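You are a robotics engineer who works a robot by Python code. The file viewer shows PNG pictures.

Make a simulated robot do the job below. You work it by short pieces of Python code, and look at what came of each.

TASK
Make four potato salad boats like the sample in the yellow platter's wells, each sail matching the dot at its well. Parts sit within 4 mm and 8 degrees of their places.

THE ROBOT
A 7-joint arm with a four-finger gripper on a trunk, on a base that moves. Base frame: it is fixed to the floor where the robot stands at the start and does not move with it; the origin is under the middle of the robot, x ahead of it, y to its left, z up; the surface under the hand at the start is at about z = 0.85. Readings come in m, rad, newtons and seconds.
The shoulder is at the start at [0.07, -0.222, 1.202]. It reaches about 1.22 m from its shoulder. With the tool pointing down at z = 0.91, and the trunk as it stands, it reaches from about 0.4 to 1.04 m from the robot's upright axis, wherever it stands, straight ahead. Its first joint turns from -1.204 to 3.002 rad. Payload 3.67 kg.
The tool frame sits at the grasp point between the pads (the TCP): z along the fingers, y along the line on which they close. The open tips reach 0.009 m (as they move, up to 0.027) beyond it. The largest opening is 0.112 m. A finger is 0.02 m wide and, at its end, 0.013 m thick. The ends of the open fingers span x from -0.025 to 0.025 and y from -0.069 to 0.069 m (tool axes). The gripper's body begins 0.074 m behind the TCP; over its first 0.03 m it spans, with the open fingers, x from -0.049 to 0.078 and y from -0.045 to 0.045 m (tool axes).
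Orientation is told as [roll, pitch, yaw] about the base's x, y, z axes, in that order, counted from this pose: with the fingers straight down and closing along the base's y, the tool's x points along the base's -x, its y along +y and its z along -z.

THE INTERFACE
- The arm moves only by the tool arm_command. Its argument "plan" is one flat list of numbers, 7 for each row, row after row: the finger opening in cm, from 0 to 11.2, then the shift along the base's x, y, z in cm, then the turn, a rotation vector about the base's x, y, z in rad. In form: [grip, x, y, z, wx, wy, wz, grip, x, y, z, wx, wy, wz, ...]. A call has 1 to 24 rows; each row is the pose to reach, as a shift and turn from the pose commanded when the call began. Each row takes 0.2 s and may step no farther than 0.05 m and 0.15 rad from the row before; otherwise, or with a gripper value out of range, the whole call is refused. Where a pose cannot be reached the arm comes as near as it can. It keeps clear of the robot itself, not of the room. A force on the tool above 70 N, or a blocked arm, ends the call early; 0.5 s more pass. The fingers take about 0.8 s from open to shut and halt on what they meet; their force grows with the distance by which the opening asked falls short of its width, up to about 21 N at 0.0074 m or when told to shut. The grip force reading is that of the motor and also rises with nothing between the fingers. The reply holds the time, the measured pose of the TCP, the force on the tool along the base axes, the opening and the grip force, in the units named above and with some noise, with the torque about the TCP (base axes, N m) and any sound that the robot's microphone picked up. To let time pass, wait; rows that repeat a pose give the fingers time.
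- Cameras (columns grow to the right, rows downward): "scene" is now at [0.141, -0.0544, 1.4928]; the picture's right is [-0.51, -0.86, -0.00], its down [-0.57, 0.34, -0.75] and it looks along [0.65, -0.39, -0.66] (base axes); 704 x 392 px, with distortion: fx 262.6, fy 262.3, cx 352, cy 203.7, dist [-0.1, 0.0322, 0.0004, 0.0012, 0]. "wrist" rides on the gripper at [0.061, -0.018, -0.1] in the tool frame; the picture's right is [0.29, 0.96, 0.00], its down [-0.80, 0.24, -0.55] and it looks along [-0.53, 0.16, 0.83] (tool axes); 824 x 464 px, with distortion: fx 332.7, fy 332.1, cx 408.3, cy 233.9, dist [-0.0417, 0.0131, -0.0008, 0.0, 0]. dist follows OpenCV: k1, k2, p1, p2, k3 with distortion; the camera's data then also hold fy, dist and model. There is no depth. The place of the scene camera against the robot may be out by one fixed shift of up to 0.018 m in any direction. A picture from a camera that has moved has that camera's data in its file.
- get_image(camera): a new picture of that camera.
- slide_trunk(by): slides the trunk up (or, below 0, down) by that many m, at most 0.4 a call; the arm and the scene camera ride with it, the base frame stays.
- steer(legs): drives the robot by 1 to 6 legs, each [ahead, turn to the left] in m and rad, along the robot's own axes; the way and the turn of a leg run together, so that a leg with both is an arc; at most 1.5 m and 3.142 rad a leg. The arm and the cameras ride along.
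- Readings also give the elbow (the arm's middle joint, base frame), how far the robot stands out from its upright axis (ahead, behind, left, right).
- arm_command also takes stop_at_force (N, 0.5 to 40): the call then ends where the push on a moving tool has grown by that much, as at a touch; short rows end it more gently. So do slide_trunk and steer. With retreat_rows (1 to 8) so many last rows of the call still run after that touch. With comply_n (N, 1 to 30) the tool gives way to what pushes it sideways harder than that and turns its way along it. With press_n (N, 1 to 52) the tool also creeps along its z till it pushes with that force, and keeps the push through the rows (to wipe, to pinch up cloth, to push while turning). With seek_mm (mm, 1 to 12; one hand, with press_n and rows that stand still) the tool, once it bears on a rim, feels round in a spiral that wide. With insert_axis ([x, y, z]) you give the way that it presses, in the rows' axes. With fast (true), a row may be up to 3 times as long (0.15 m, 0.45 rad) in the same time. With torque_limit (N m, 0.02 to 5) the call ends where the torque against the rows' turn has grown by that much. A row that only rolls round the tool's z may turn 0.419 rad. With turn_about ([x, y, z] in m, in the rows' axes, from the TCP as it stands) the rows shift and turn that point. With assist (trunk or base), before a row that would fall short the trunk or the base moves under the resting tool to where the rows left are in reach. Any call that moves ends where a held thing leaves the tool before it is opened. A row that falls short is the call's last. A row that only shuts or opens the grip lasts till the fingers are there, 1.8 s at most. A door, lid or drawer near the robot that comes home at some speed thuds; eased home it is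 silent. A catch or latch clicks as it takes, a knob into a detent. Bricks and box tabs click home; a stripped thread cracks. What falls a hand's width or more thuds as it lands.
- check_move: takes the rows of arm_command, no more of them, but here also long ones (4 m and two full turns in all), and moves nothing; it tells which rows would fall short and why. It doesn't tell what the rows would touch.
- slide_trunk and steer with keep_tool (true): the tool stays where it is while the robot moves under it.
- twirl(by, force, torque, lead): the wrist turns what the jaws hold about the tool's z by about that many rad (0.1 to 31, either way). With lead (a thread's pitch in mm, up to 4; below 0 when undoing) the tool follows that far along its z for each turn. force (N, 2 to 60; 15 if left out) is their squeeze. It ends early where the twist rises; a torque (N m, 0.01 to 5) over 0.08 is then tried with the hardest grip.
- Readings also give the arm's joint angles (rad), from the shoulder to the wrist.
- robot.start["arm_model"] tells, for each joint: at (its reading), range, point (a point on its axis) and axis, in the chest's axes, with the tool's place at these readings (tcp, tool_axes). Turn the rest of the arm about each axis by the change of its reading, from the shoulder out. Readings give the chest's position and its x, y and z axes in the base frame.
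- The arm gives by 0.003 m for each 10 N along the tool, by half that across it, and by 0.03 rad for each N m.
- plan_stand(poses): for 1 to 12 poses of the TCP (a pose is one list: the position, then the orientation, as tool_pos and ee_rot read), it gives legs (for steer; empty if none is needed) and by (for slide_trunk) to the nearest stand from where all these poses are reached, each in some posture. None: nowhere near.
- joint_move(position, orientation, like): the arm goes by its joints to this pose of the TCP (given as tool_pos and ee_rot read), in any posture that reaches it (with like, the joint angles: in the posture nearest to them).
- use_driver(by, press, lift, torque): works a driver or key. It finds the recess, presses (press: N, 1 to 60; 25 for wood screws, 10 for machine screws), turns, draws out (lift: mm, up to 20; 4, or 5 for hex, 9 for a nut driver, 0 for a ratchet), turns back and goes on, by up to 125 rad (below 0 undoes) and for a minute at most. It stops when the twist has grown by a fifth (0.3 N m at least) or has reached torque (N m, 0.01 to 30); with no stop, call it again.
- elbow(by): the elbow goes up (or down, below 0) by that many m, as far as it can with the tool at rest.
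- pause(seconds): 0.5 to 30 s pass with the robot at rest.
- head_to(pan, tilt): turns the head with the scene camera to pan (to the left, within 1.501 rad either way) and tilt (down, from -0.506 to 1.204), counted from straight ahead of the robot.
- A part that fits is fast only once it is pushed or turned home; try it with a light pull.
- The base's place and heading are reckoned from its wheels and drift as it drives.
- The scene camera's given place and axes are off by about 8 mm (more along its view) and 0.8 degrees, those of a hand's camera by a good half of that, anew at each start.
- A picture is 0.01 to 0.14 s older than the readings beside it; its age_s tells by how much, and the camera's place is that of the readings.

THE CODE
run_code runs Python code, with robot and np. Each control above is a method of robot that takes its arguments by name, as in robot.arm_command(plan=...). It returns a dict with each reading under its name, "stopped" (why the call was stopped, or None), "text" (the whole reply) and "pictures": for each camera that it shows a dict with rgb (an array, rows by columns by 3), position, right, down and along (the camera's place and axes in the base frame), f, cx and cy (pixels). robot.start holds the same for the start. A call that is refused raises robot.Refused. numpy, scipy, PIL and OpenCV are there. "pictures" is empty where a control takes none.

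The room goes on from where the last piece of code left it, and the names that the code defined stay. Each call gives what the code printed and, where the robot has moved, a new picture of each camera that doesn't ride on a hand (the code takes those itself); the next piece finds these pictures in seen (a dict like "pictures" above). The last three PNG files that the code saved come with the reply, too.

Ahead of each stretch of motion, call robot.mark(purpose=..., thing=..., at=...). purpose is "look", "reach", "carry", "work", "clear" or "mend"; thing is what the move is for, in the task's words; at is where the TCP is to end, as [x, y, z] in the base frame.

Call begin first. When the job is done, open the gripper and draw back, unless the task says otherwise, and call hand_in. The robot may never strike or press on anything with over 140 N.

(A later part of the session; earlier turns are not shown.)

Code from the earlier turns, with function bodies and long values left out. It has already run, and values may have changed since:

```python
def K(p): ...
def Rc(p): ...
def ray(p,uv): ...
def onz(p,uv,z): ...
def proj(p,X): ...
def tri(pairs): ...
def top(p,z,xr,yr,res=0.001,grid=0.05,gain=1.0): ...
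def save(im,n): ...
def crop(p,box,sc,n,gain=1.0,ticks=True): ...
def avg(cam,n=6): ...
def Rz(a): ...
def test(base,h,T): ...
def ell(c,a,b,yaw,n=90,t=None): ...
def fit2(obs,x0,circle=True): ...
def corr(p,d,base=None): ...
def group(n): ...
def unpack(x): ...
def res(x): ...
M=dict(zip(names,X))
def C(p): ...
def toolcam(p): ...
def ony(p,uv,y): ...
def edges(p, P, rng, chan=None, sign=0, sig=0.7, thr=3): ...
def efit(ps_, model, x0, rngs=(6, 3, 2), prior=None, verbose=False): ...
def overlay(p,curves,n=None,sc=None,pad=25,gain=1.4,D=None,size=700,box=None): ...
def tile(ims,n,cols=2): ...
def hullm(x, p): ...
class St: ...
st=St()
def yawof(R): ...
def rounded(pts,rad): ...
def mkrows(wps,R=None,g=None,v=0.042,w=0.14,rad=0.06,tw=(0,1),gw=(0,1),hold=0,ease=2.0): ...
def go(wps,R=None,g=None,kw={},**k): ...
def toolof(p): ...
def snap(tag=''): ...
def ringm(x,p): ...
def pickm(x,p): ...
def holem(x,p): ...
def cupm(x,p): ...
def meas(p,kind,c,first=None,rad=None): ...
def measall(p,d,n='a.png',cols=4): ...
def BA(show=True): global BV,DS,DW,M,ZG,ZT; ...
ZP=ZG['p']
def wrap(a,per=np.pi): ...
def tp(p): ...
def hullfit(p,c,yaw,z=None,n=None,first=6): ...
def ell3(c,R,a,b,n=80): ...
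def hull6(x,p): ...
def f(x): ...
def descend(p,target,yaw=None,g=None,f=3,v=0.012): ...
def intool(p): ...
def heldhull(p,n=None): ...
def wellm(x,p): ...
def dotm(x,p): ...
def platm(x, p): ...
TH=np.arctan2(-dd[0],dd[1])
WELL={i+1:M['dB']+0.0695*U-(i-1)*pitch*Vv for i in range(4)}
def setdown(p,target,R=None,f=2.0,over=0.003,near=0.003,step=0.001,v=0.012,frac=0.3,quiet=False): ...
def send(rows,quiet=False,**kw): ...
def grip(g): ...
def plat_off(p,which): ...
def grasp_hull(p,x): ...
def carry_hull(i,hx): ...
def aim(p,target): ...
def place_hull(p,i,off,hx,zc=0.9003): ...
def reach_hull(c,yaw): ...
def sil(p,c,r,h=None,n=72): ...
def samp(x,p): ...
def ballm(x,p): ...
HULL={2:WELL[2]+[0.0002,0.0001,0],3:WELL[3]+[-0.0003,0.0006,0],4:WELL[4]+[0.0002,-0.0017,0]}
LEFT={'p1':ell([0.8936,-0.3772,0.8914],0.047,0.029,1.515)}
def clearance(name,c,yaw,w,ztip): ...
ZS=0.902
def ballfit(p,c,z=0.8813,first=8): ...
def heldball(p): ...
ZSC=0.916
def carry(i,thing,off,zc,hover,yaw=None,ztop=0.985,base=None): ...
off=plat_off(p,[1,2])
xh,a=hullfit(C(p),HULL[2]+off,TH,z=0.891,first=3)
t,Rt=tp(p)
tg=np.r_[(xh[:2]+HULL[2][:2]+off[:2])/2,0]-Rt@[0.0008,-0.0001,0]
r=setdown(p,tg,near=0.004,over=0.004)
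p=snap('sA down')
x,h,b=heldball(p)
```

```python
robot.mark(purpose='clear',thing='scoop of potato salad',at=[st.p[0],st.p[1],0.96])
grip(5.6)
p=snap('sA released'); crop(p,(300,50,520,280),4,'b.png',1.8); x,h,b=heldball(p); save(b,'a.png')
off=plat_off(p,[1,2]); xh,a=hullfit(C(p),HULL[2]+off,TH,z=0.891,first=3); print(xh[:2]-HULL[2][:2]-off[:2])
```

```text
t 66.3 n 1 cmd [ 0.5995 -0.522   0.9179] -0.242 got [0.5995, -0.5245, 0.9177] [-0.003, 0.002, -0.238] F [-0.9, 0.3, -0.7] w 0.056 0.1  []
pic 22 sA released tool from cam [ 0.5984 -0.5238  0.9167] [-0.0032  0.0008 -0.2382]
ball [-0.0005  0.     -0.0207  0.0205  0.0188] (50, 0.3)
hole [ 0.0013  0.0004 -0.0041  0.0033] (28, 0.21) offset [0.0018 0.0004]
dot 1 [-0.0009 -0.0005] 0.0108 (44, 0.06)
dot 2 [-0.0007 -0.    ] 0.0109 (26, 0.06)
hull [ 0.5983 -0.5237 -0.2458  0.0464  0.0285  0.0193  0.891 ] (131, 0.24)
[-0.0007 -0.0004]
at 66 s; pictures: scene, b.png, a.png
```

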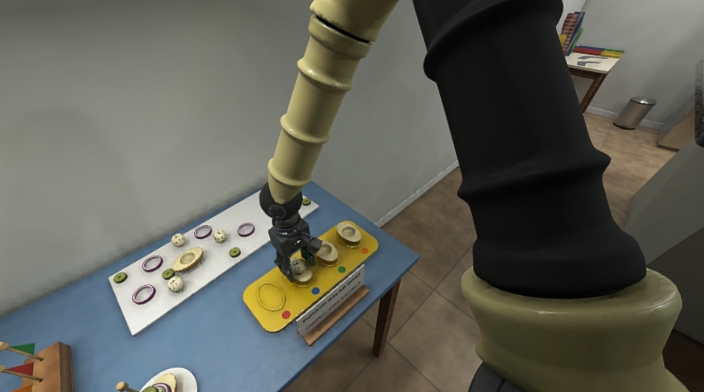

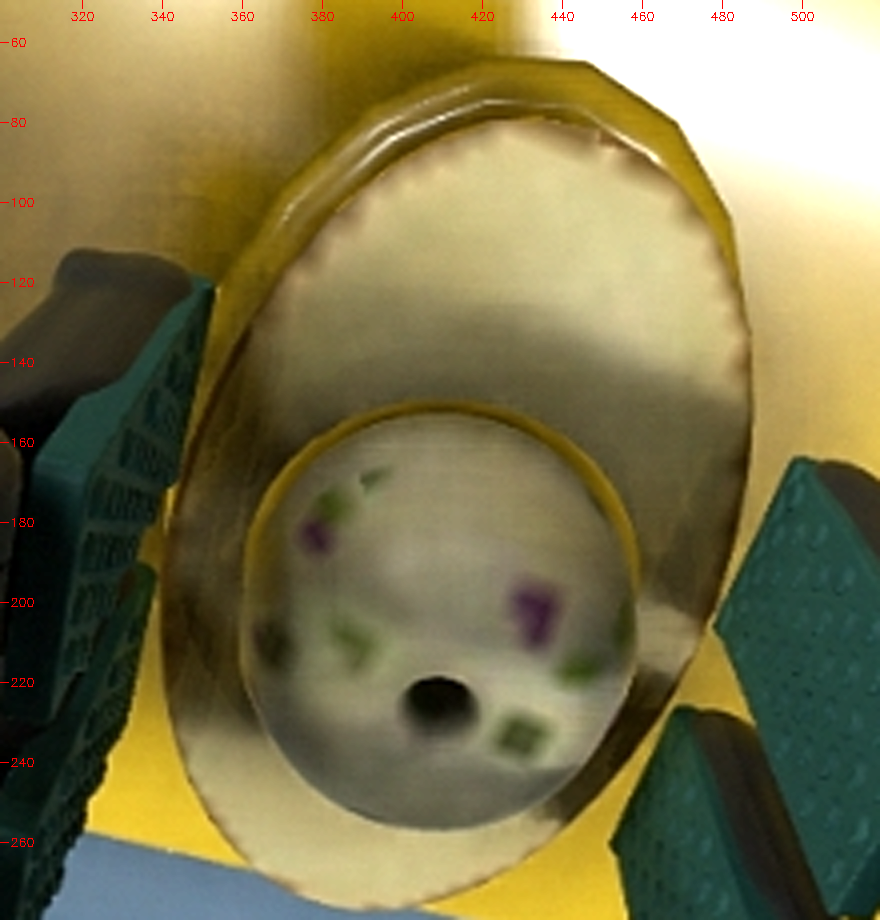

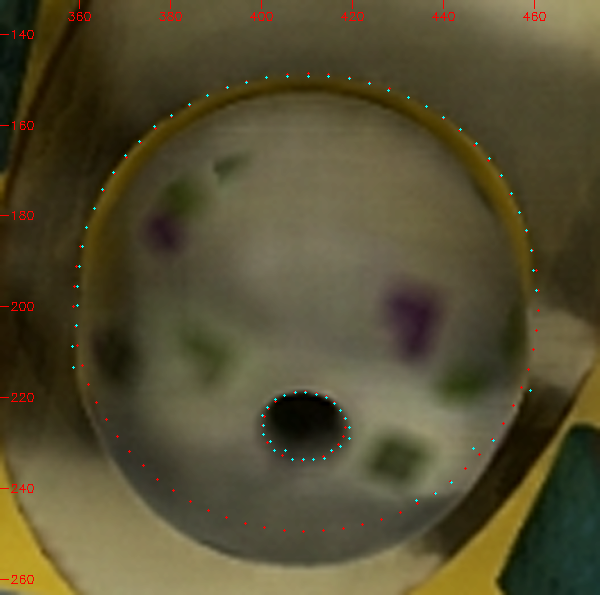

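```python
LEFT.pop('sA'); c=np.array([0.8936,-0.3772,ZP]); print(clearance('p1',c,1.515,0.084,0.878))
robot.mark(purpose='reach',thing='potato half',at=[c[0],c[1],ZP+0.009])
go([[st.p[0],st.p[1],0.985],[c[0],c[1],0.98],[c[0],c[1],ZP+0.05]],1.515-np.pi,8.2,rad=0.05,tw=(0.12,0.92),gw=(0.3,0.6),v=0.04)
p=snap('p1 hover'); x,b=hullfit(C(p),c,1.515); crop(p,(0,0,824,464),1.5,'a.png',1.3); save(b,'b.png')
```

```text
(0.0178, 'sB')
t 69.8 n 15 cmd [ 0.8936 -0.3772  0.9414] -1.627 got [0.8946, -0.3768, 0.9416] [-0.001, -0.002, -1.625] F [-1.1, 0.3, -0.4] w 0.0815 0.1  []
pic 23 p1 hover tool from cam [ 0.8957 -0.3773  0.9412] [ 0.0028 -0.001  -1.6278]
hull [ 0.8936 -0.3779  1.5153  0.0465  0.0288  0.0207  0.8914] (157, 0.16)
at 70 s; pictures: scene, a.png, b.png
```

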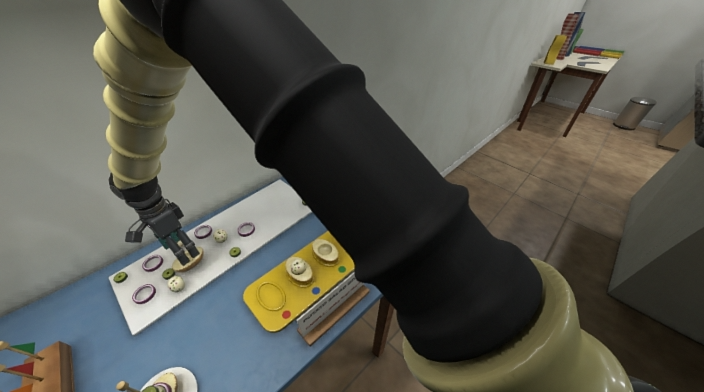

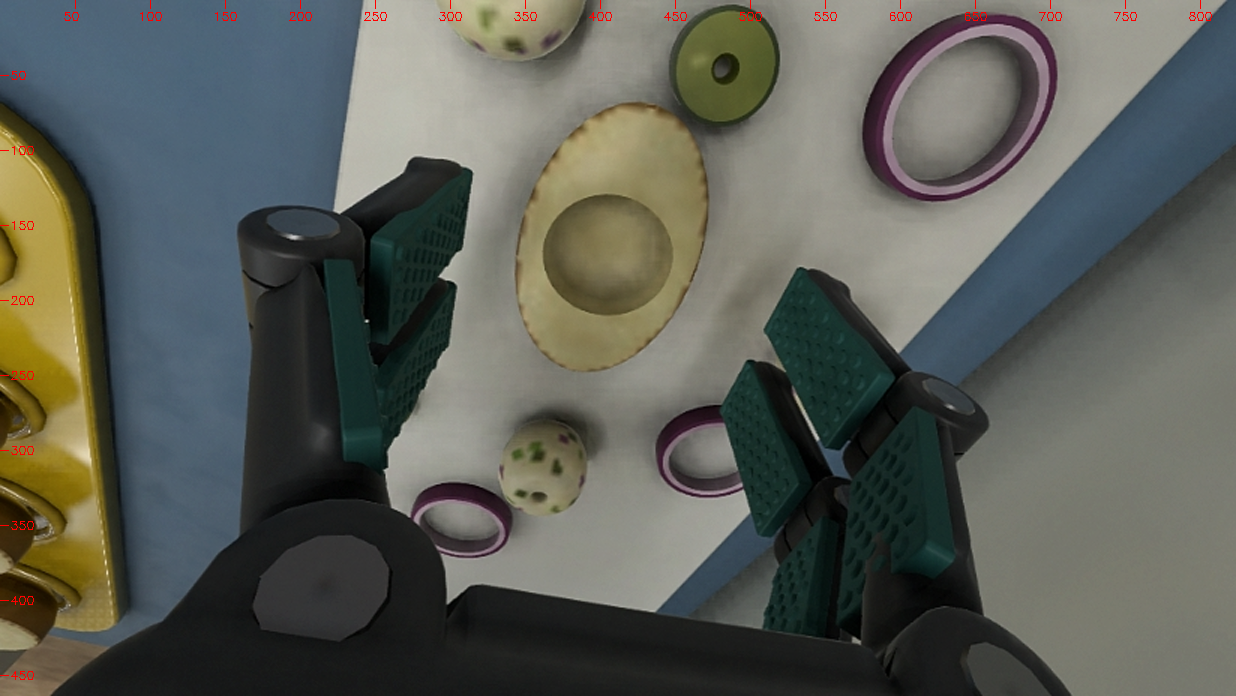

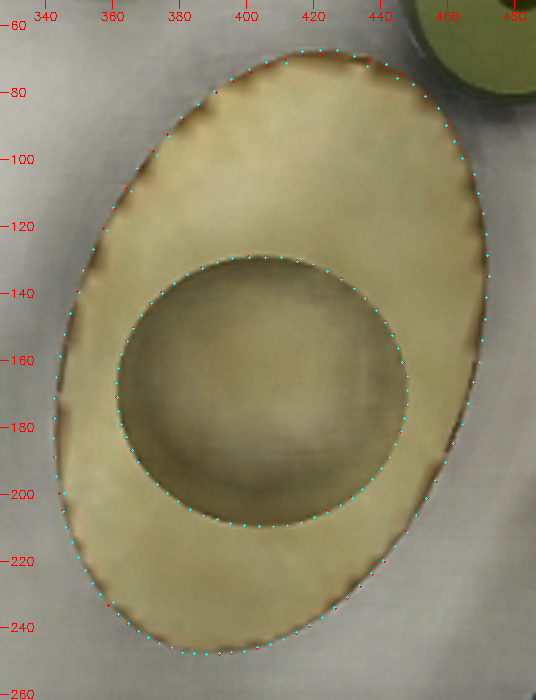

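```python
hx=grasp_hull(p,x); LEFT.pop('p1'); p=carry_hull(1,hx); off=plat_off(p,[1]); print(off); hx,_=heldhull(p)
assert np.linalg.norm(off)<0.004
a=place_hull(p,1,off,hx); save(a,'b.png')
```

```text
t 71.9 n 5 cmd [ 0.8915 -0.3778  0.9004] -1.625 got [0.8932, -0.3778, 0.9] [0.0, -0.002, -1.625] F [0.2, 0.0, -1.2] w 0.0815 0.0  []
t 72.5 n 1 cmd [ 0.8915 -0.3778  0.9004] -1.625 got [0.8934, -0.3779, 0.8999] [-0.001, -0.001, -1.625] F [0.6, 0.8, 0.6] w 0.056 8.9  []
pic 24 held tool from cam [ 0.8921 -0.3781  0.8998] [-0.0008  0.0002 -1.6258]
held [-0.0003 -0.0001 -0.0086 -0.0143  0.0122  0.0109] (135, 0.24)
t 75.9 n 15 cmd [ 0.6223 -0.4323  0.938 ] -0.253 got [0.6227, -0.4315, 0.9386] [0.003, -0.002, -0.255] F [0.7, 1.0, -2.0] w 0.056 10.6  []
pic 25 over w1 tool from cam [ 0.6239 -0.4332  0.9373] [ 0.0009 -0.003  -0.2559]
dot 1 [ 0.0016 -0.0004] 0.0109 (25, 0.04)
[ 0.0016 -0.0004  0.    ]
held [-0.0003 -0.0001 -0.0087 -0.0085  0.0198  0.0083] (125, 0.3)
t 78.6 n 9 cmd [ 0.6223 -0.4318  0.9003] -0.247 got [0.6208, -0.4327, 0.9003] [0.001, -0.002, -0.247] F [-0.4, 0.0, 0.7] w 0.056 10.1 STOP:stopped in row 8: the force on the tool changed by as much a []
t 79.2 n 1 cmd [ 0.6223 -0.4318  0.9003] -0.247 got [0.6209, -0.4331, 0.8998] [-0.001, -0.002, -0.247] F [-0.1, -0.3, -0.1] w 0.0759 0.0  []
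pic 26 released w1 tool from cam [ 0.6218 -0.433   0.9003] [ 0.0006 -0.0007 -0.2481]
hull [ 0.6223 -0.4336 -0.256   0.0465  0.0288  0.0209  0.891 ] (132, 0.22)
dot 1 [0.0005 0.    ] 0.0109 (26, 0.05)
err [-0.0002 -0.0013] -0.013884248766172474
at 79 s; pictures: scene, a.png, b.png
```

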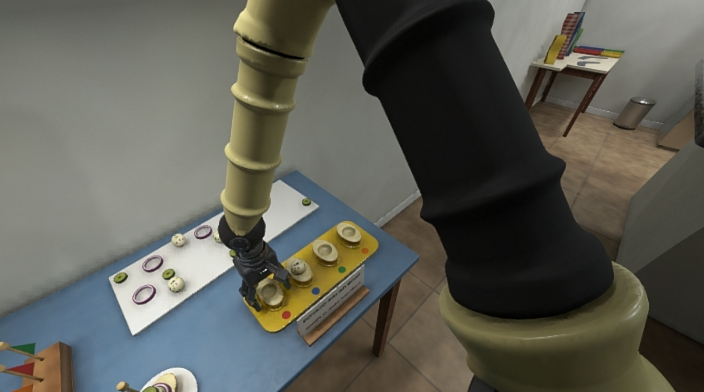

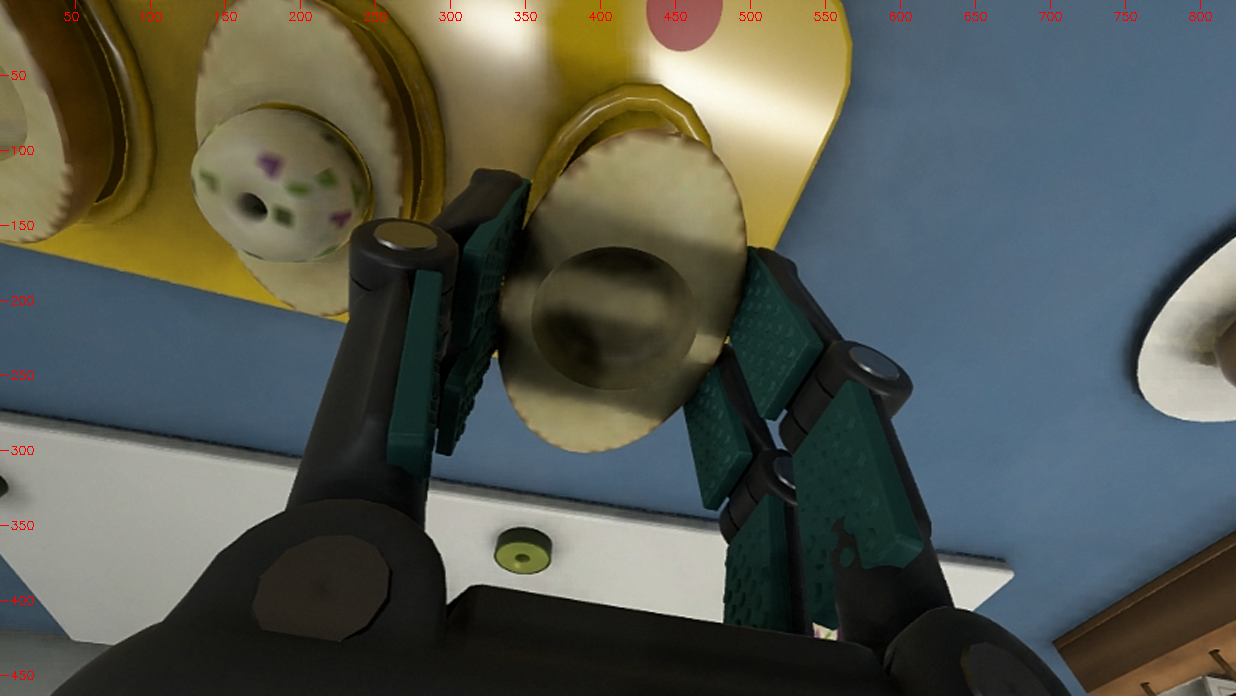

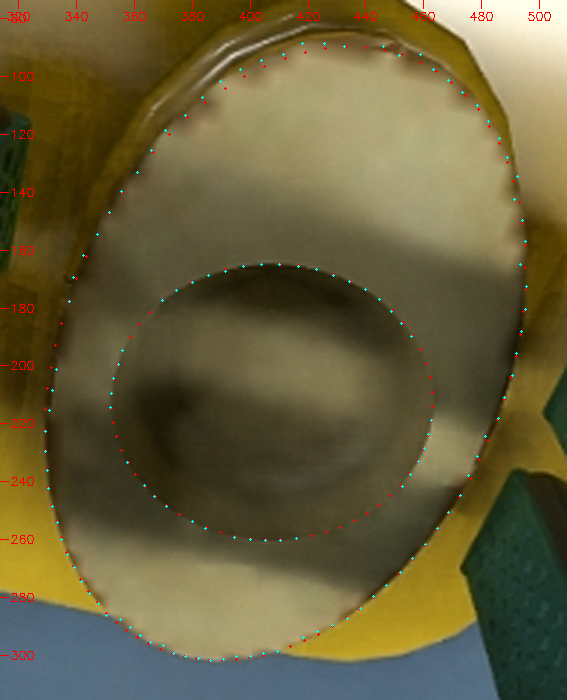

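```python
HULL[1]=WELL[1]+[-0.0002,-0.0013,0]
ZSC=0.917
def reach(thing,c,zg,yaw,g,hover=0.042,ztop=0.98):
    robot.mark(purpose='reach',thing=thing,at=[c[0],c[1],zg])
    go([[st.p[0],st.p[1],ztop],[c[0],c[1],ztop],[c[0],c[1],zg+hover]],yaw,g,rad=0.05,tw=(0.15,0.9),gw=(0.3,0.6),v=0.04)
    return snap(thing+' hover')
def do_scoop(k,i,yaw=None):
    yaw=TH if yaw is None else yaw; c=M[k]; cl=clearance(k,c,yaw,0.062,0.876); print(cl); assert cl[0]>0.011
    p=reach('scoop of potato salad',c,ZS,yaw,6.2); x,h,a=ballfit(C(p),c)
    assert np.linalg.norm(x[:2]-c[:2])<0.005 and np.linalg.norm(h[:2]-x[:2])<0.002
    r=descend(p,[x[0],x[1],ZS]); assert not r['stopped']
    r=grip(3.3); assert 0.035<r['grip_width']<0.039; LEFT.pop(k)
    p=snap('held'); x,h,b=heldball(p); assert np.linalg.norm(h[:2]-[0.0012,0])<0.002
    p=carry(i,'scoop of potato salad',[0.0008,0],ZSC,0.032); off=plat_off(p,[j for j in (i-1,i) if j>0]); x,h2,_=heldball(p)
    assert np.linalg.norm(h2[:2]-h[:2])<0.001
    xh,c_=hullfit(C(p),HULL[i]+off,TH,z=0.891,first=3); e=xh[:2]-HULL[i][:2]-off[:2]; print('hull vs map',e); assert np.linalg.norm(e)<0.002
    t,Rt=tp(p); tg=np.r_[(xh[:2]+HULL[i][:2]+off[:2])/2,0]-Rt@[0.0008,-0.0001,0]; tg[2]=ZSC
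    r=setdown(p,tg,near=0.002,over=0.003); assert r['stopped'] and st.p[2]<ZSC+0.003
    robot.mark(purpose='clear',thing='scoop of potato salad',at=[st.p[0],st.p[1],0.96])
    grip(5.6); p=snap('released'); x,h3,_=heldball(p); print('hole moved',h3[:2]-h2[:2])
    tile([a,c_,crop(p,(300,50,520,280),3,None,1.8)],'b.png',3)
do_scoop('sB',1)
```

```text
(0.1098, 'sC')
t 81.8 n 11 cmd [ 0.8516 -0.3109  0.944 ] -0.242 got [0.8518, -0.3115, 0.9431] [-0.002, 0.004, -0.246] F [0.1, -0.2, -0.7] w 0.0615 0.0  []
pic 27 scoop of potato salad hover tool from cam [ 0.8536 -0.3121  0.9436] [-0.0019  0.0037 -0.2467]
ball [ 0.8537 -0.3116  0.8813  0.0201  0.0225] (72, 0.3)
hole [ 0.8533 -0.3117  0.8979  0.0036] (28, 0.23) offset [-0.0004 -0.0002]
t 84.0 n 5 cmd [ 0.8517 -0.3104  0.902 ] -0.242 got [0.8518, -0.312, 0.9017] [-0.001, 0.002, -0.238] F [-0.2, -0.9, 0.7] w 0.0615 0.0  []
t 84.8 n 1 cmd [ 0.8517 -0.3104  0.902 ] -0.242 got [0.8516, -0.3118, 0.9013] [-0.001, 0.002, -0.238] F [-0.5, -0.2, 1.0] w 0.036 6.6  []
pic 28 held tool from cam [ 0.8518 -0.3122  0.9009] [ 0.0009  0.0034 -0.2365]
ball [ 0.0017 -0.0001 -0.0207  0.0195  0.0248] (71, 0.42)
hole [ 0.0021  0.     -0.0041  0.0036] (26, 0.14) offset [0.0005 0.0001]
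t 87.7 n 12 cmd [ 0.621  -0.4335  0.949 ] -0.242 got [0.6203, -0.4358, 0.9497] [-0.001, 0.002, -0.238] F [-1.6, 0.0, -0.6] w 0.036 6.5  []
pic 29 scoop of potato salad over 1 tool from cam [ 0.6206 -0.4346  0.9487] [-0.0019  0.0035 -0.239 ]
dot 1 [0.0006 0.0006] 0.0109 (30, 0.07)
ball [ 0.0018 -0.0004 -0.0207  0.0195  0.0251] (49, 0.31)
hole [ 0.0019  0.0001 -0.0041  0.0033] (27, 0.16) offset [0.0001 0.0005]
hull [ 0.6222 -0.4333 -0.2963  0.0463  0.0287  0.0211  0.891 ] (100, 0.44)
hull vs map [-0.0002 -0.0002]
t 90.0 n 9 cmd [ 0.6219 -0.4317  0.9175] -0.242 got [0.6212, -0.4333, 0.9175] [-0.001, 0.002, -0.238] F [-0.3, 0.2, 1.4] w 0.036 5.9 STOP:stopped in row 7: the force on the tool changed by as much a []
t 90.7 n 1 cmd [ 0.6219 -0.4317  0.9175] -0.242 got [0.6216, -0.4332, 0.918] [-0.001, 0.002, -0.238] F [0.2, 0.2, -0.6] w 0.0561 0.1  []
pic 30 released tool from cam [ 0.6216 -0.4321  0.9171] [ 0.002   0.0027 -0.2382]
ball [-0.0001 -0.0009 -0.0207  0.0207  0.0198] (50, 0.32)
hole [ 0.0016 -0.001  -0.0041  0.0033] (28, 0.14) offset [ 0.0018 -0.0001]
hole moved [-0.0002 -0.0011]
at 91 s; pictures: scene, a.png, b.png
```

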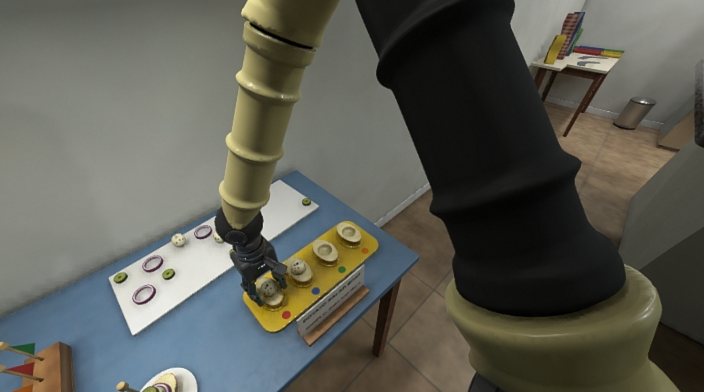

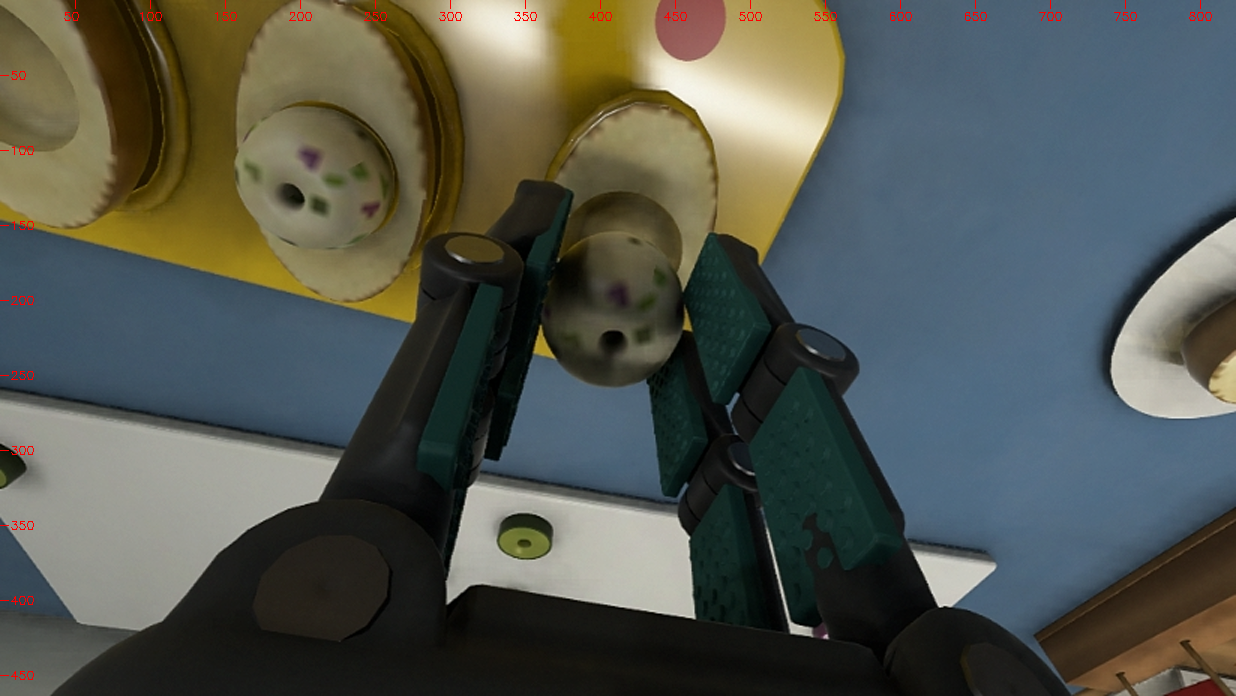

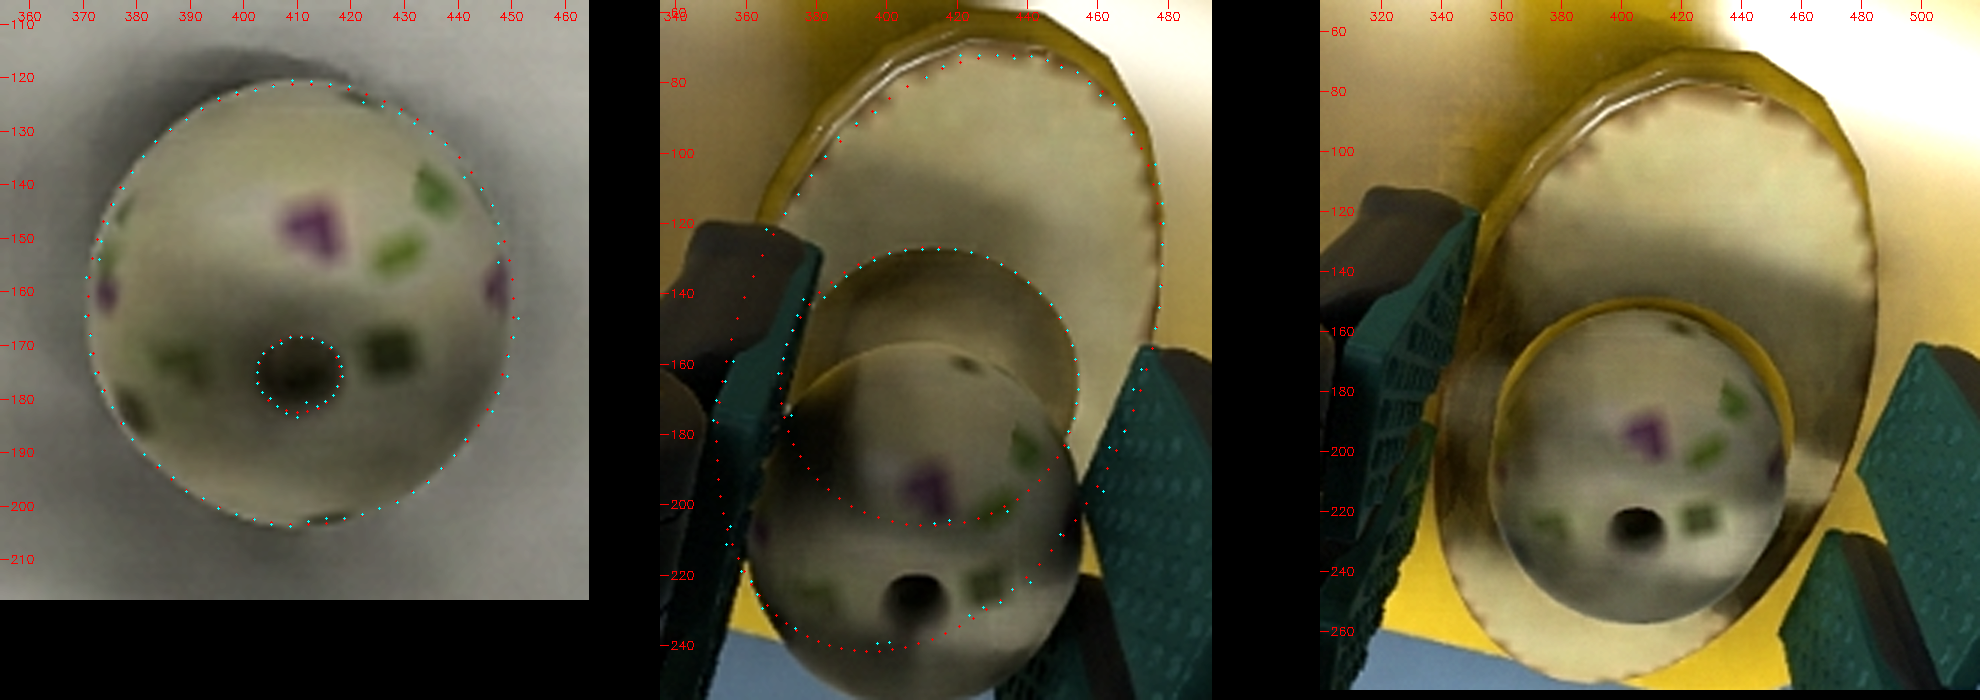

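```python
do_scoop('sC',4)
```

```text
(0.0583, 'sD')
t 93.2 n 11 cmd [ 0.8897 -0.4894  0.944 ] -0.242 got [0.8901, -0.4904, 0.9437] [0.001, 0.0, -0.238] F [-0.2, 1.0, -0.3] w 0.0612 0.1  []
pic 31 scoop of potato salad hover tool from cam [ 0.8903 -0.4891  0.9419] [ 0.0001  0.0014 -0.2376]
ball [ 0.8914 -0.4887  0.8813  0.0199  0.0224] (77, 0.26)
hole [ 0.8908 -0.4889  0.8979  0.0034] (28, 0.2) offset [-0.0006 -0.0001]
t 95.3 n 5 cmd [ 0.8908 -0.489   0.902 ] -0.242 got [0.8889, -0.4906, 0.8996] [0.002, -0.001, -0.238] F [0.2, 0.9, 0.1] w 0.0612 0.0  []
t 95.8 n 1 cmd [ 0.8908 -0.489   0.902 ] -0.242 got [0.8889, -0.4909, 0.8993] [0.002, -0.001, -0.238] F [-0.5, -0.6, -0.3] w 0.036 5.8  []
pic 32 held tool from cam [ 0.8908 -0.4903  0.9007] [ 0.0034  0.0013 -0.238 ]
ball [ 0.0003 -0.     -0.0207  0.0199  0.0238] (72, 0.41)
hole [ 0.0002  0.0002 -0.0041  0.0035] (25, 0.33) offset [-0.0001  0.0003]
t 99.9 n 15 cmd [ 0.5541 -0.7063  0.949 ] -0.242 got [0.5552, -0.7052, 0.9489] [0.002, -0.001, -0.238] F [-0.2, 0.1, 0.0] w 0.036 5.1  []
pic 33 scoop of potato salad over 4 tool from cam [ 0.5554 -0.7064  0.9506] [ 0.0029  0.0001 -0.2379]
dot 3 [0.0008 0.0003] 0.011 (44, 0.05)
dot 4 [ 0.0008 -0.0005] 0.011 (26, 0.07)
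ball [-0.0004 -0.0003 -0.0207  0.02    0.025 ] (56, 0.36)
hole [-0.0001  0.0004 -0.0041  0.0033] (28, 0.13) offset [0.0003 0.0008]
hull [ 0.5562 -0.7064 -0.2269  0.0467  0.0282  0.0203  0.891 ] (101, 0.42)
hull vs map [0.0005 0.0001]
t 102.5 n 9 cmd [ 0.554  -0.706   0.9169] -0.242 got [0.5552, -0.7064, 0.9169] [0.002, -0.001, -0.238] F [0.2, 0.7, 2.0] w 0.036 5.0 STOP:stopped in row 8: the force on the tool changed by as much a []
t 103.2 n 1 cmd [ 0.554  -0.706   0.9169] -0.242 got [0.5553, -0.706, 0.9171] [0.002, -0.001, -0.238] F [0.1, 1.3, 0.6] w 0.0564 0.0  []
pic 34 released tool from cam [ 0.5574 -0.7055  0.9174] [ 0.0031  0.0013 -0.2397]
ball [-0.0002 -0.001  -0.0207  0.0211  0.0225] (40, 0.42)
hole [-0.0004 -0.0003 -0.0041  0.0033] (28, 0.19) offset [-0.0002  0.0007]
hole moved [-0.0003 -0.0007]
at 103 s; pictures: scene, a.png, b.png
```

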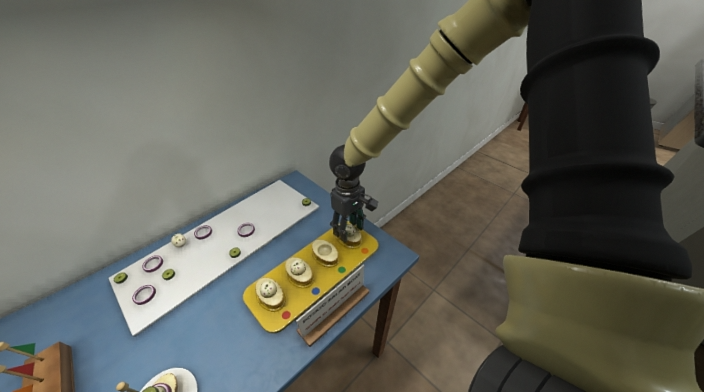

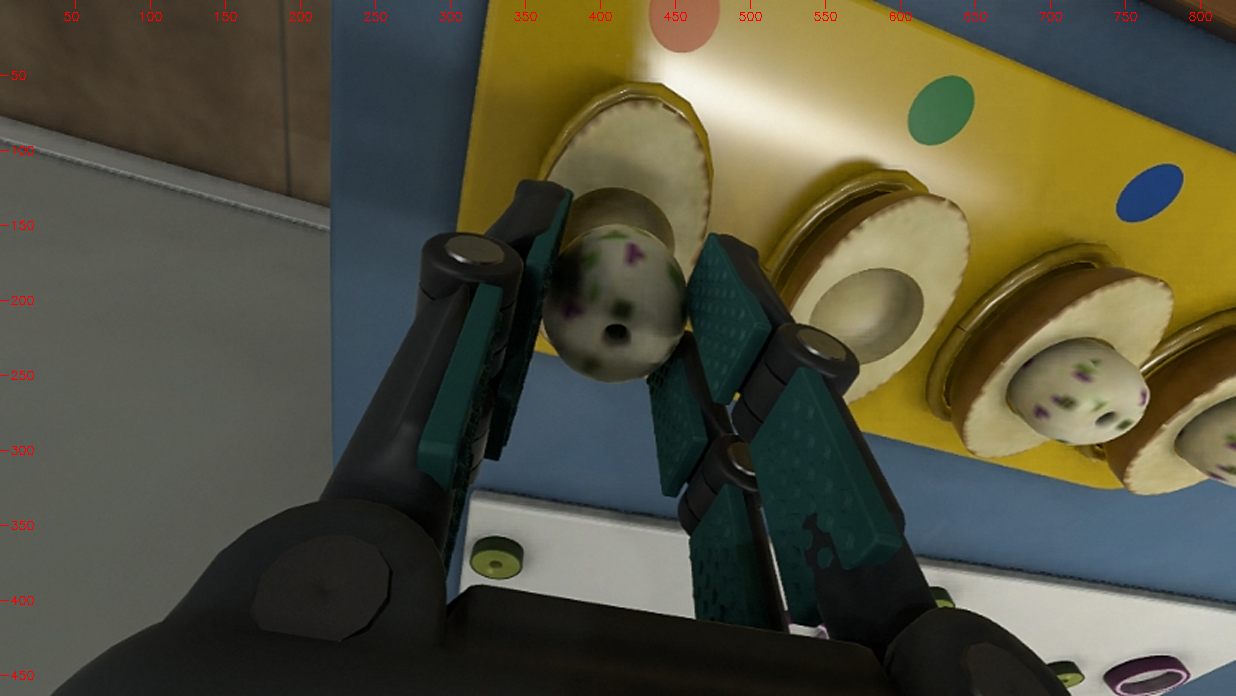

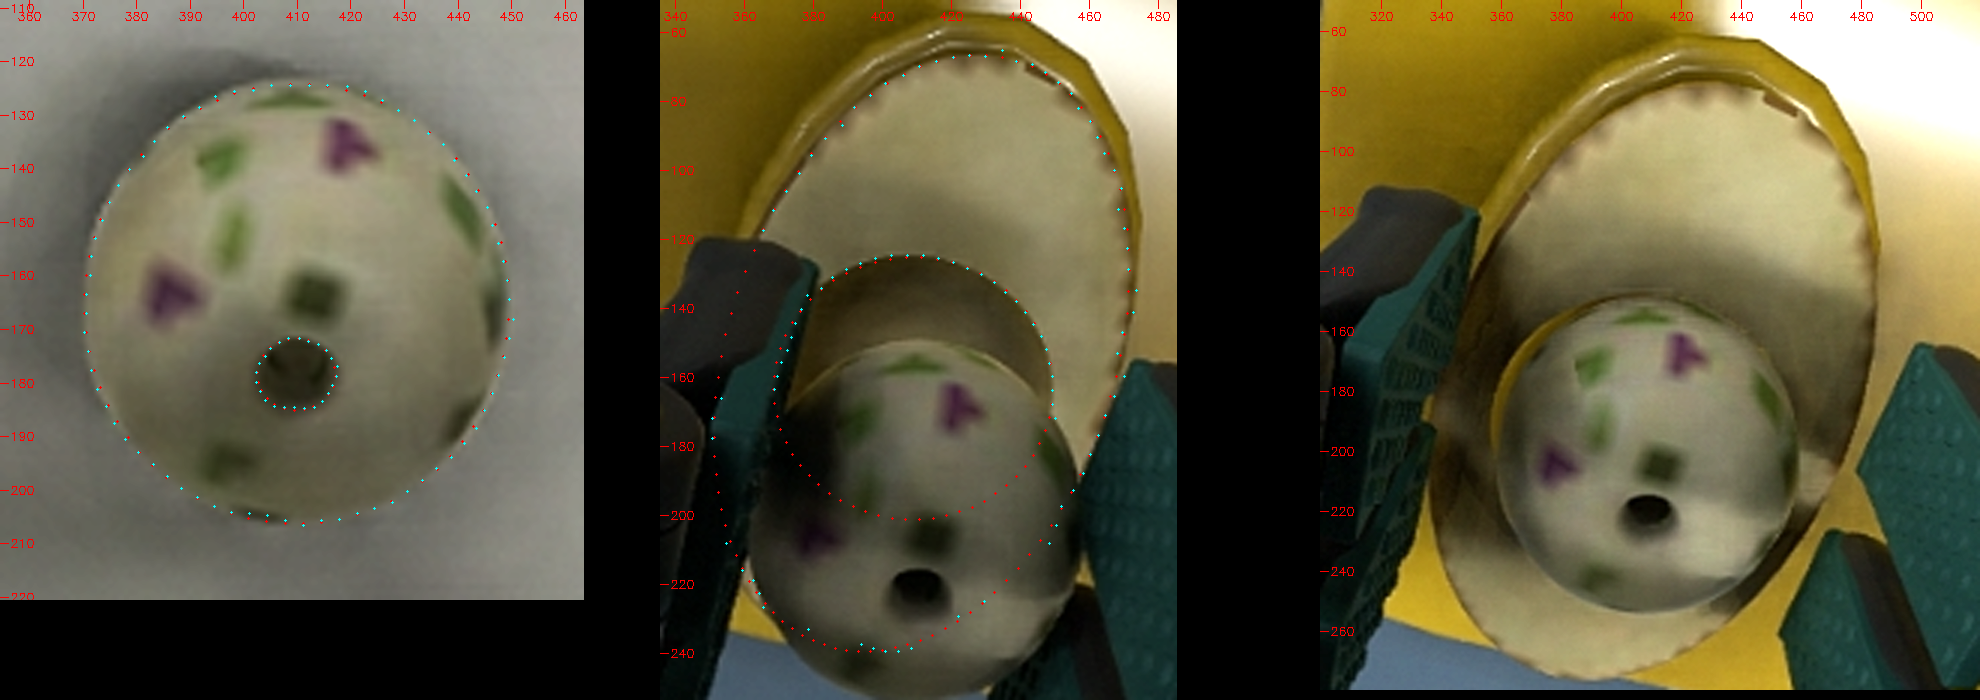

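```python
def do_scoop(k,i,yaw=None):
    yaw=TH if yaw is None else yaw; c=M[k]; cl=clearance(k,c,yaw,0.062,0.876); print(cl); assert cl[0]>0.011
    p=reach('scoop of potato salad',c,ZS,yaw,6.2); x,h,a=ballfit(C(p),c)
    assert np.linalg.norm(x[:2]-c[:2])<0.005 and np.linalg.norm(h[:2]-x[:2])<0.002
    r=descend(p,[x[0],x[1],ZS]); assert not r['stopped']
    r=grip(3.3); assert 0.035<r['grip_width']<0.039; LEFT.pop(k)
    p=snap('held'); x,h,b=heldball(p); assert np.linalg.norm(h[:2]-[0.001,0])<0.0025
    ho=np.array([(x[0]+h[0])/2,0,0])
    p=carry(i,'scoop of potato salad',ho,ZSC,0.032); off=plat_off(p,[j for j in (i-1,i) if j>0]); x,h2,_=heldball(p)
    assert np.linalg.norm(h2[:2]-h[:2])<0.001
    xh,c_=hullfit(C(p),HULL[i]+off,TH,z=0.891,first=3); e=xh[:2]-HULL[i][:2]-off[:2]; print('hull vs map',e); assert np.linalg.norm(e)<0.002
    t,Rt=tp(p); tg=np.r_[(xh[:2]+HULL[i][:2]+off[:2])/2,0]-Rt@ho; tg[2]=ZSC
    r=setdown(p,tg,near=0.002,over=0.003); assert r['stopped'] and st.p[2]<ZSC+0.003
    robot.mark(purpose='clear',thing='scoop of potato salad',at=[st.p[0],st.p[1],0.96])
    grip(5.6); p=snap('released'); x,h3,_=heldball(p); print('hole moved',h3[:2]-h2[:2])
    tile([a,c_,crop(p,(300,50,520,280),3,None,1.8)],'b.png',3)
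do_scoop('sD',3)
```

```text
(1, None)
t 107.5 n 17 cmd [ 0.9901 -0.4059  0.944 ] -0.242 got [0.9911, -0.406, 0.9432] [0.004, -0.002, -0.238] F [0.3, -0.3, -1.1] w 0.0612 0.1  []
pic 35 scoop of potato salad hover tool from cam [ 0.9901 -0.4064  0.9437] [ 0.0039 -0.001  -0.2405]
ball [ 0.9907 -0.407   0.8813  0.0199  0.0228] (77, 0.26)
hole [ 0.9901 -0.407   0.8979  0.0033] (28, 0.12) offset [-0.0006 -0.    ]
t 109.6 n 5 cmd [ 0.9907 -0.4065  0.902 ] -0.242 got [0.9893, -0.408, 0.9032] [0.004, -0.001, -0.238] F [0.1, 0.5, 0.3] w 0.0612 0.0  []
t 110.1 n 1 cmd [ 0.9907 -0.4065  0.902 ] -0.242 got [0.991, -0.4077, 0.9023] [0.004, -0.001, -0.238] F [-0.1, -0.7, 1.0] w 0.0364 5.6  []
pic 36 held tool from cam [ 0.9895 -0.4084  0.9024] [ 0.0004  0.0003 -0.2389]
ball [-0.0003 -0.0002 -0.0207  0.0194  0.0246] (75, 0.46)
hole [-0.0004 -0.0004 -0.0041  0.0034] (25, 0.18) offset [-0.     -0.0002]
t 114.0 n 17 cmd [ 0.5772 -0.6134  0.949 ] -0.242 got [0.5769, -0.6141, 0.9514] [0.0, -0.001, -0.24] F [0.4, -0.4, -0.7] w 0.0357 7.3  []
pic 37 scoop of potato salad over 3 tool from cam [ 0.5768 -0.6146  0.9502] [ 0.0003  0.0006 -0.2398]
dot 2 [ 0.0003 -0.0012] 0.0109 (44, 0.07)
dot 3 [ 0.0004 -0.0011] 0.0109 (28, 0.07)
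ball [-0.0005 -0.0005 -0.0207  0.0199  0.0237] (51, 0.45)
hole [-0.0006 -0.0002 -0.0041  0.0032] (28, 0.19) offset [-0.0001  0.0002]
hull [ 0.5769 -0.6139 -0.2453  0.0469  0.0285  0.0204  0.891 ] (102, 0.28)
hull vs map [-0.0002  0.0006]
t 116.3 n 9 cmd [ 0.5777 -0.6132  0.9188] -0.242 got [0.5775, -0.6142, 0.9188] [0.002, -0.001, -0.238] F [0.3, 0.4, 0.0] w 0.0357 6.4 STOP:stopped in row 7: the force on the tool changed by as much a []
t 116.9 n 1 cmd [ 0.5777 -0.6132  0.9188] -0.242 got [0.5775, -0.6147, 0.9185] [0.002, -0.001, -0.24] F [0.4, -0.1, 0.1] w 0.0561 0.0  []
pic 38 released tool from cam [ 0.5776 -0.615   0.9192] [ 0.0011 -0.0007 -0.237 ]
ball [-0.0033  0.0005 -0.0207  0.0202  0.017 ] (53, 0.27)
hole [-0.0008  0.0004 -0.0041  0.003 ] (25, 0.25) offset [ 0.0025 -0.0001]
hole moved [-0.0003  0.0007]
at 117 s; pictures: scene, a.png, b.png
```

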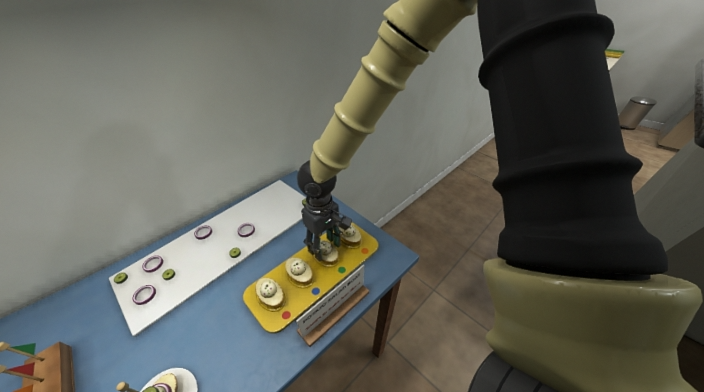

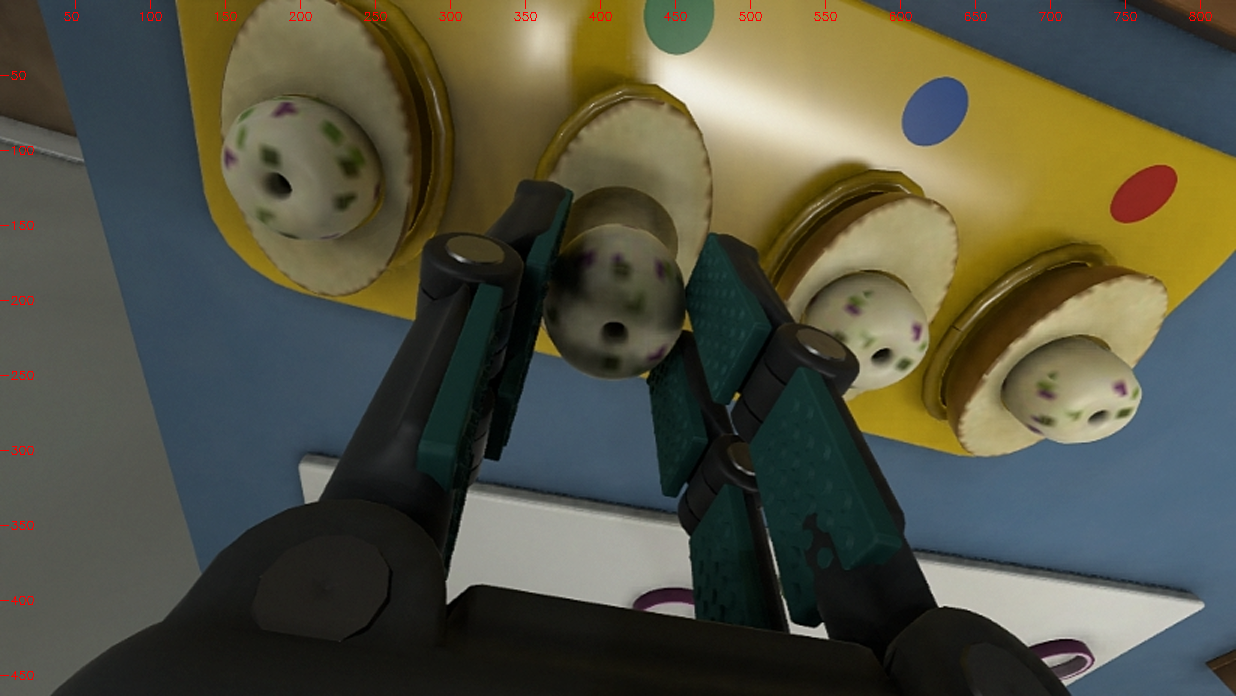

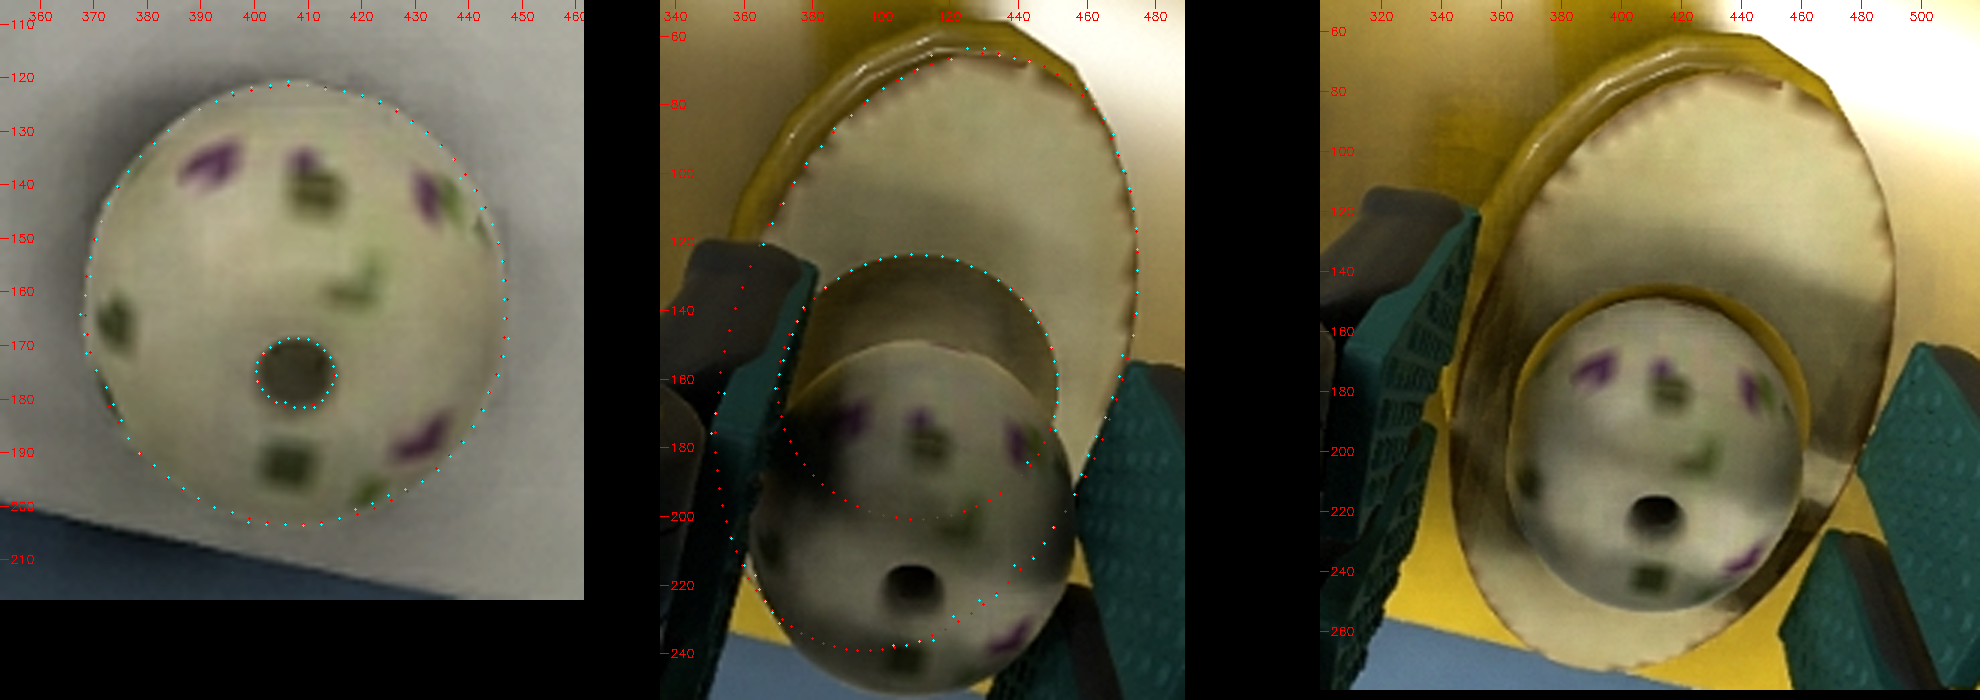

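```python
ZR=0.8878
for k in ('r1','r2','r3','r4'): print(k,[(y,clearance(k,M[k],y,0.076,0.863)) for y in (-0.75,-0.5,-0.25,0,0.25)])
c=M['r1']; assert clearance('r1',c,TH,0.076,0.863)[0]>0.011
p=reach('onion ring',c,ZR,TH,7.6,hover=0.04); crop(p,(0,0,824,464),1.5,'a.png',1.3)
def ringfull(x,p):
    t=np.linspace(0,2*np.pi,90,endpoint=False); d=p['position'][:2]-x[:2]; a=np.arctan2(d[1],d[0]); near=np.cos(t-a)>0.55; far=np.cos(t-a)<0.1
    return [(ell(x[:3],x[3],x[3],0),[0,1,0],-1,None),(ell(x[:3],x[4],x[4],0),[0,1,0],1,far),(ell([x[0],x[1],x[5]],x[4],x[4],0),[0,1,0],1,near),(ell(x[:3],x[6],x[6],0),[0,1,0],1,far),(ell([x[0],x[1],x[5]],x[6],x[6],0),[0,1,0],-1,far)]
pc=C(p); x,q,D,m=meas(pc,'r',c,first=8,rad=0.0246); print(x,q)
xf,q,D=efit(pc,ringfull,[*x[:3],0.0246,0.0268,0.862,0.0218],(3,2,2),prior=[1,1,1e-6,1,1,1,1]); print(xf,q)
overlay(pc,[c_[0] for c_ in ringfull(xf,pc)],'b.png',D=D[0],size=900,pad=10);
```

```text
r1 [(-0.75, (0.0454, 'kA')), (-0.5, (0.0349, 'kA')), (-0.25, (0.0233, 'kA')), (0, (0.0179, 'kA')), (0.25, (0.0215, 'kA'))]
r2 [(-0.75, (0.0599, 'r1')), (-0.5, (0.0565, 'r1')), (-0.25, (0.0593, 'r1')), (0, (0.0676, 'r1')), (0.25, (0.0786, 'r3'))]
r3 [(-0.75, (0.0109, 'kB')), (-0.5, (0.0159, 'kC')), (-0.25, (0.0156, 'kC')), (0, (0.0108, 'kC')), (0.25, (0.0135, 'kC'))]
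r4 [(-0.75, (0.0092, 'kB')), (-0.5, (0.0, 'kB')), (-0.25, (0.0023, 'kB')), (0, (0.0049, 'kB')), (0.25, (0.0029, 'kB'))]
t 119.8 n 12 cmd [ 0.8533 -0.5591  0.9278] -0.242 got [0.8537, -0.5592, 0.9263] [0.004, -0.001, -0.24] F [0.4, 0.5, -0.2] w 0.076 0.0  []
pic 39 onion ring hover tool from cam [ 0.8564 -0.5582  0.9261] [ 0.0061 -0.0006 -0.2389]
[ 0.8558 -0.5574  0.8721  0.0246] (74, 0.06)
[ 0.8558 -0.5574  0.8721  0.0246  0.0268  0.8594  0.0217] (232, 0.08)
at 120 s; pictures: scene, a.png, b.png
```

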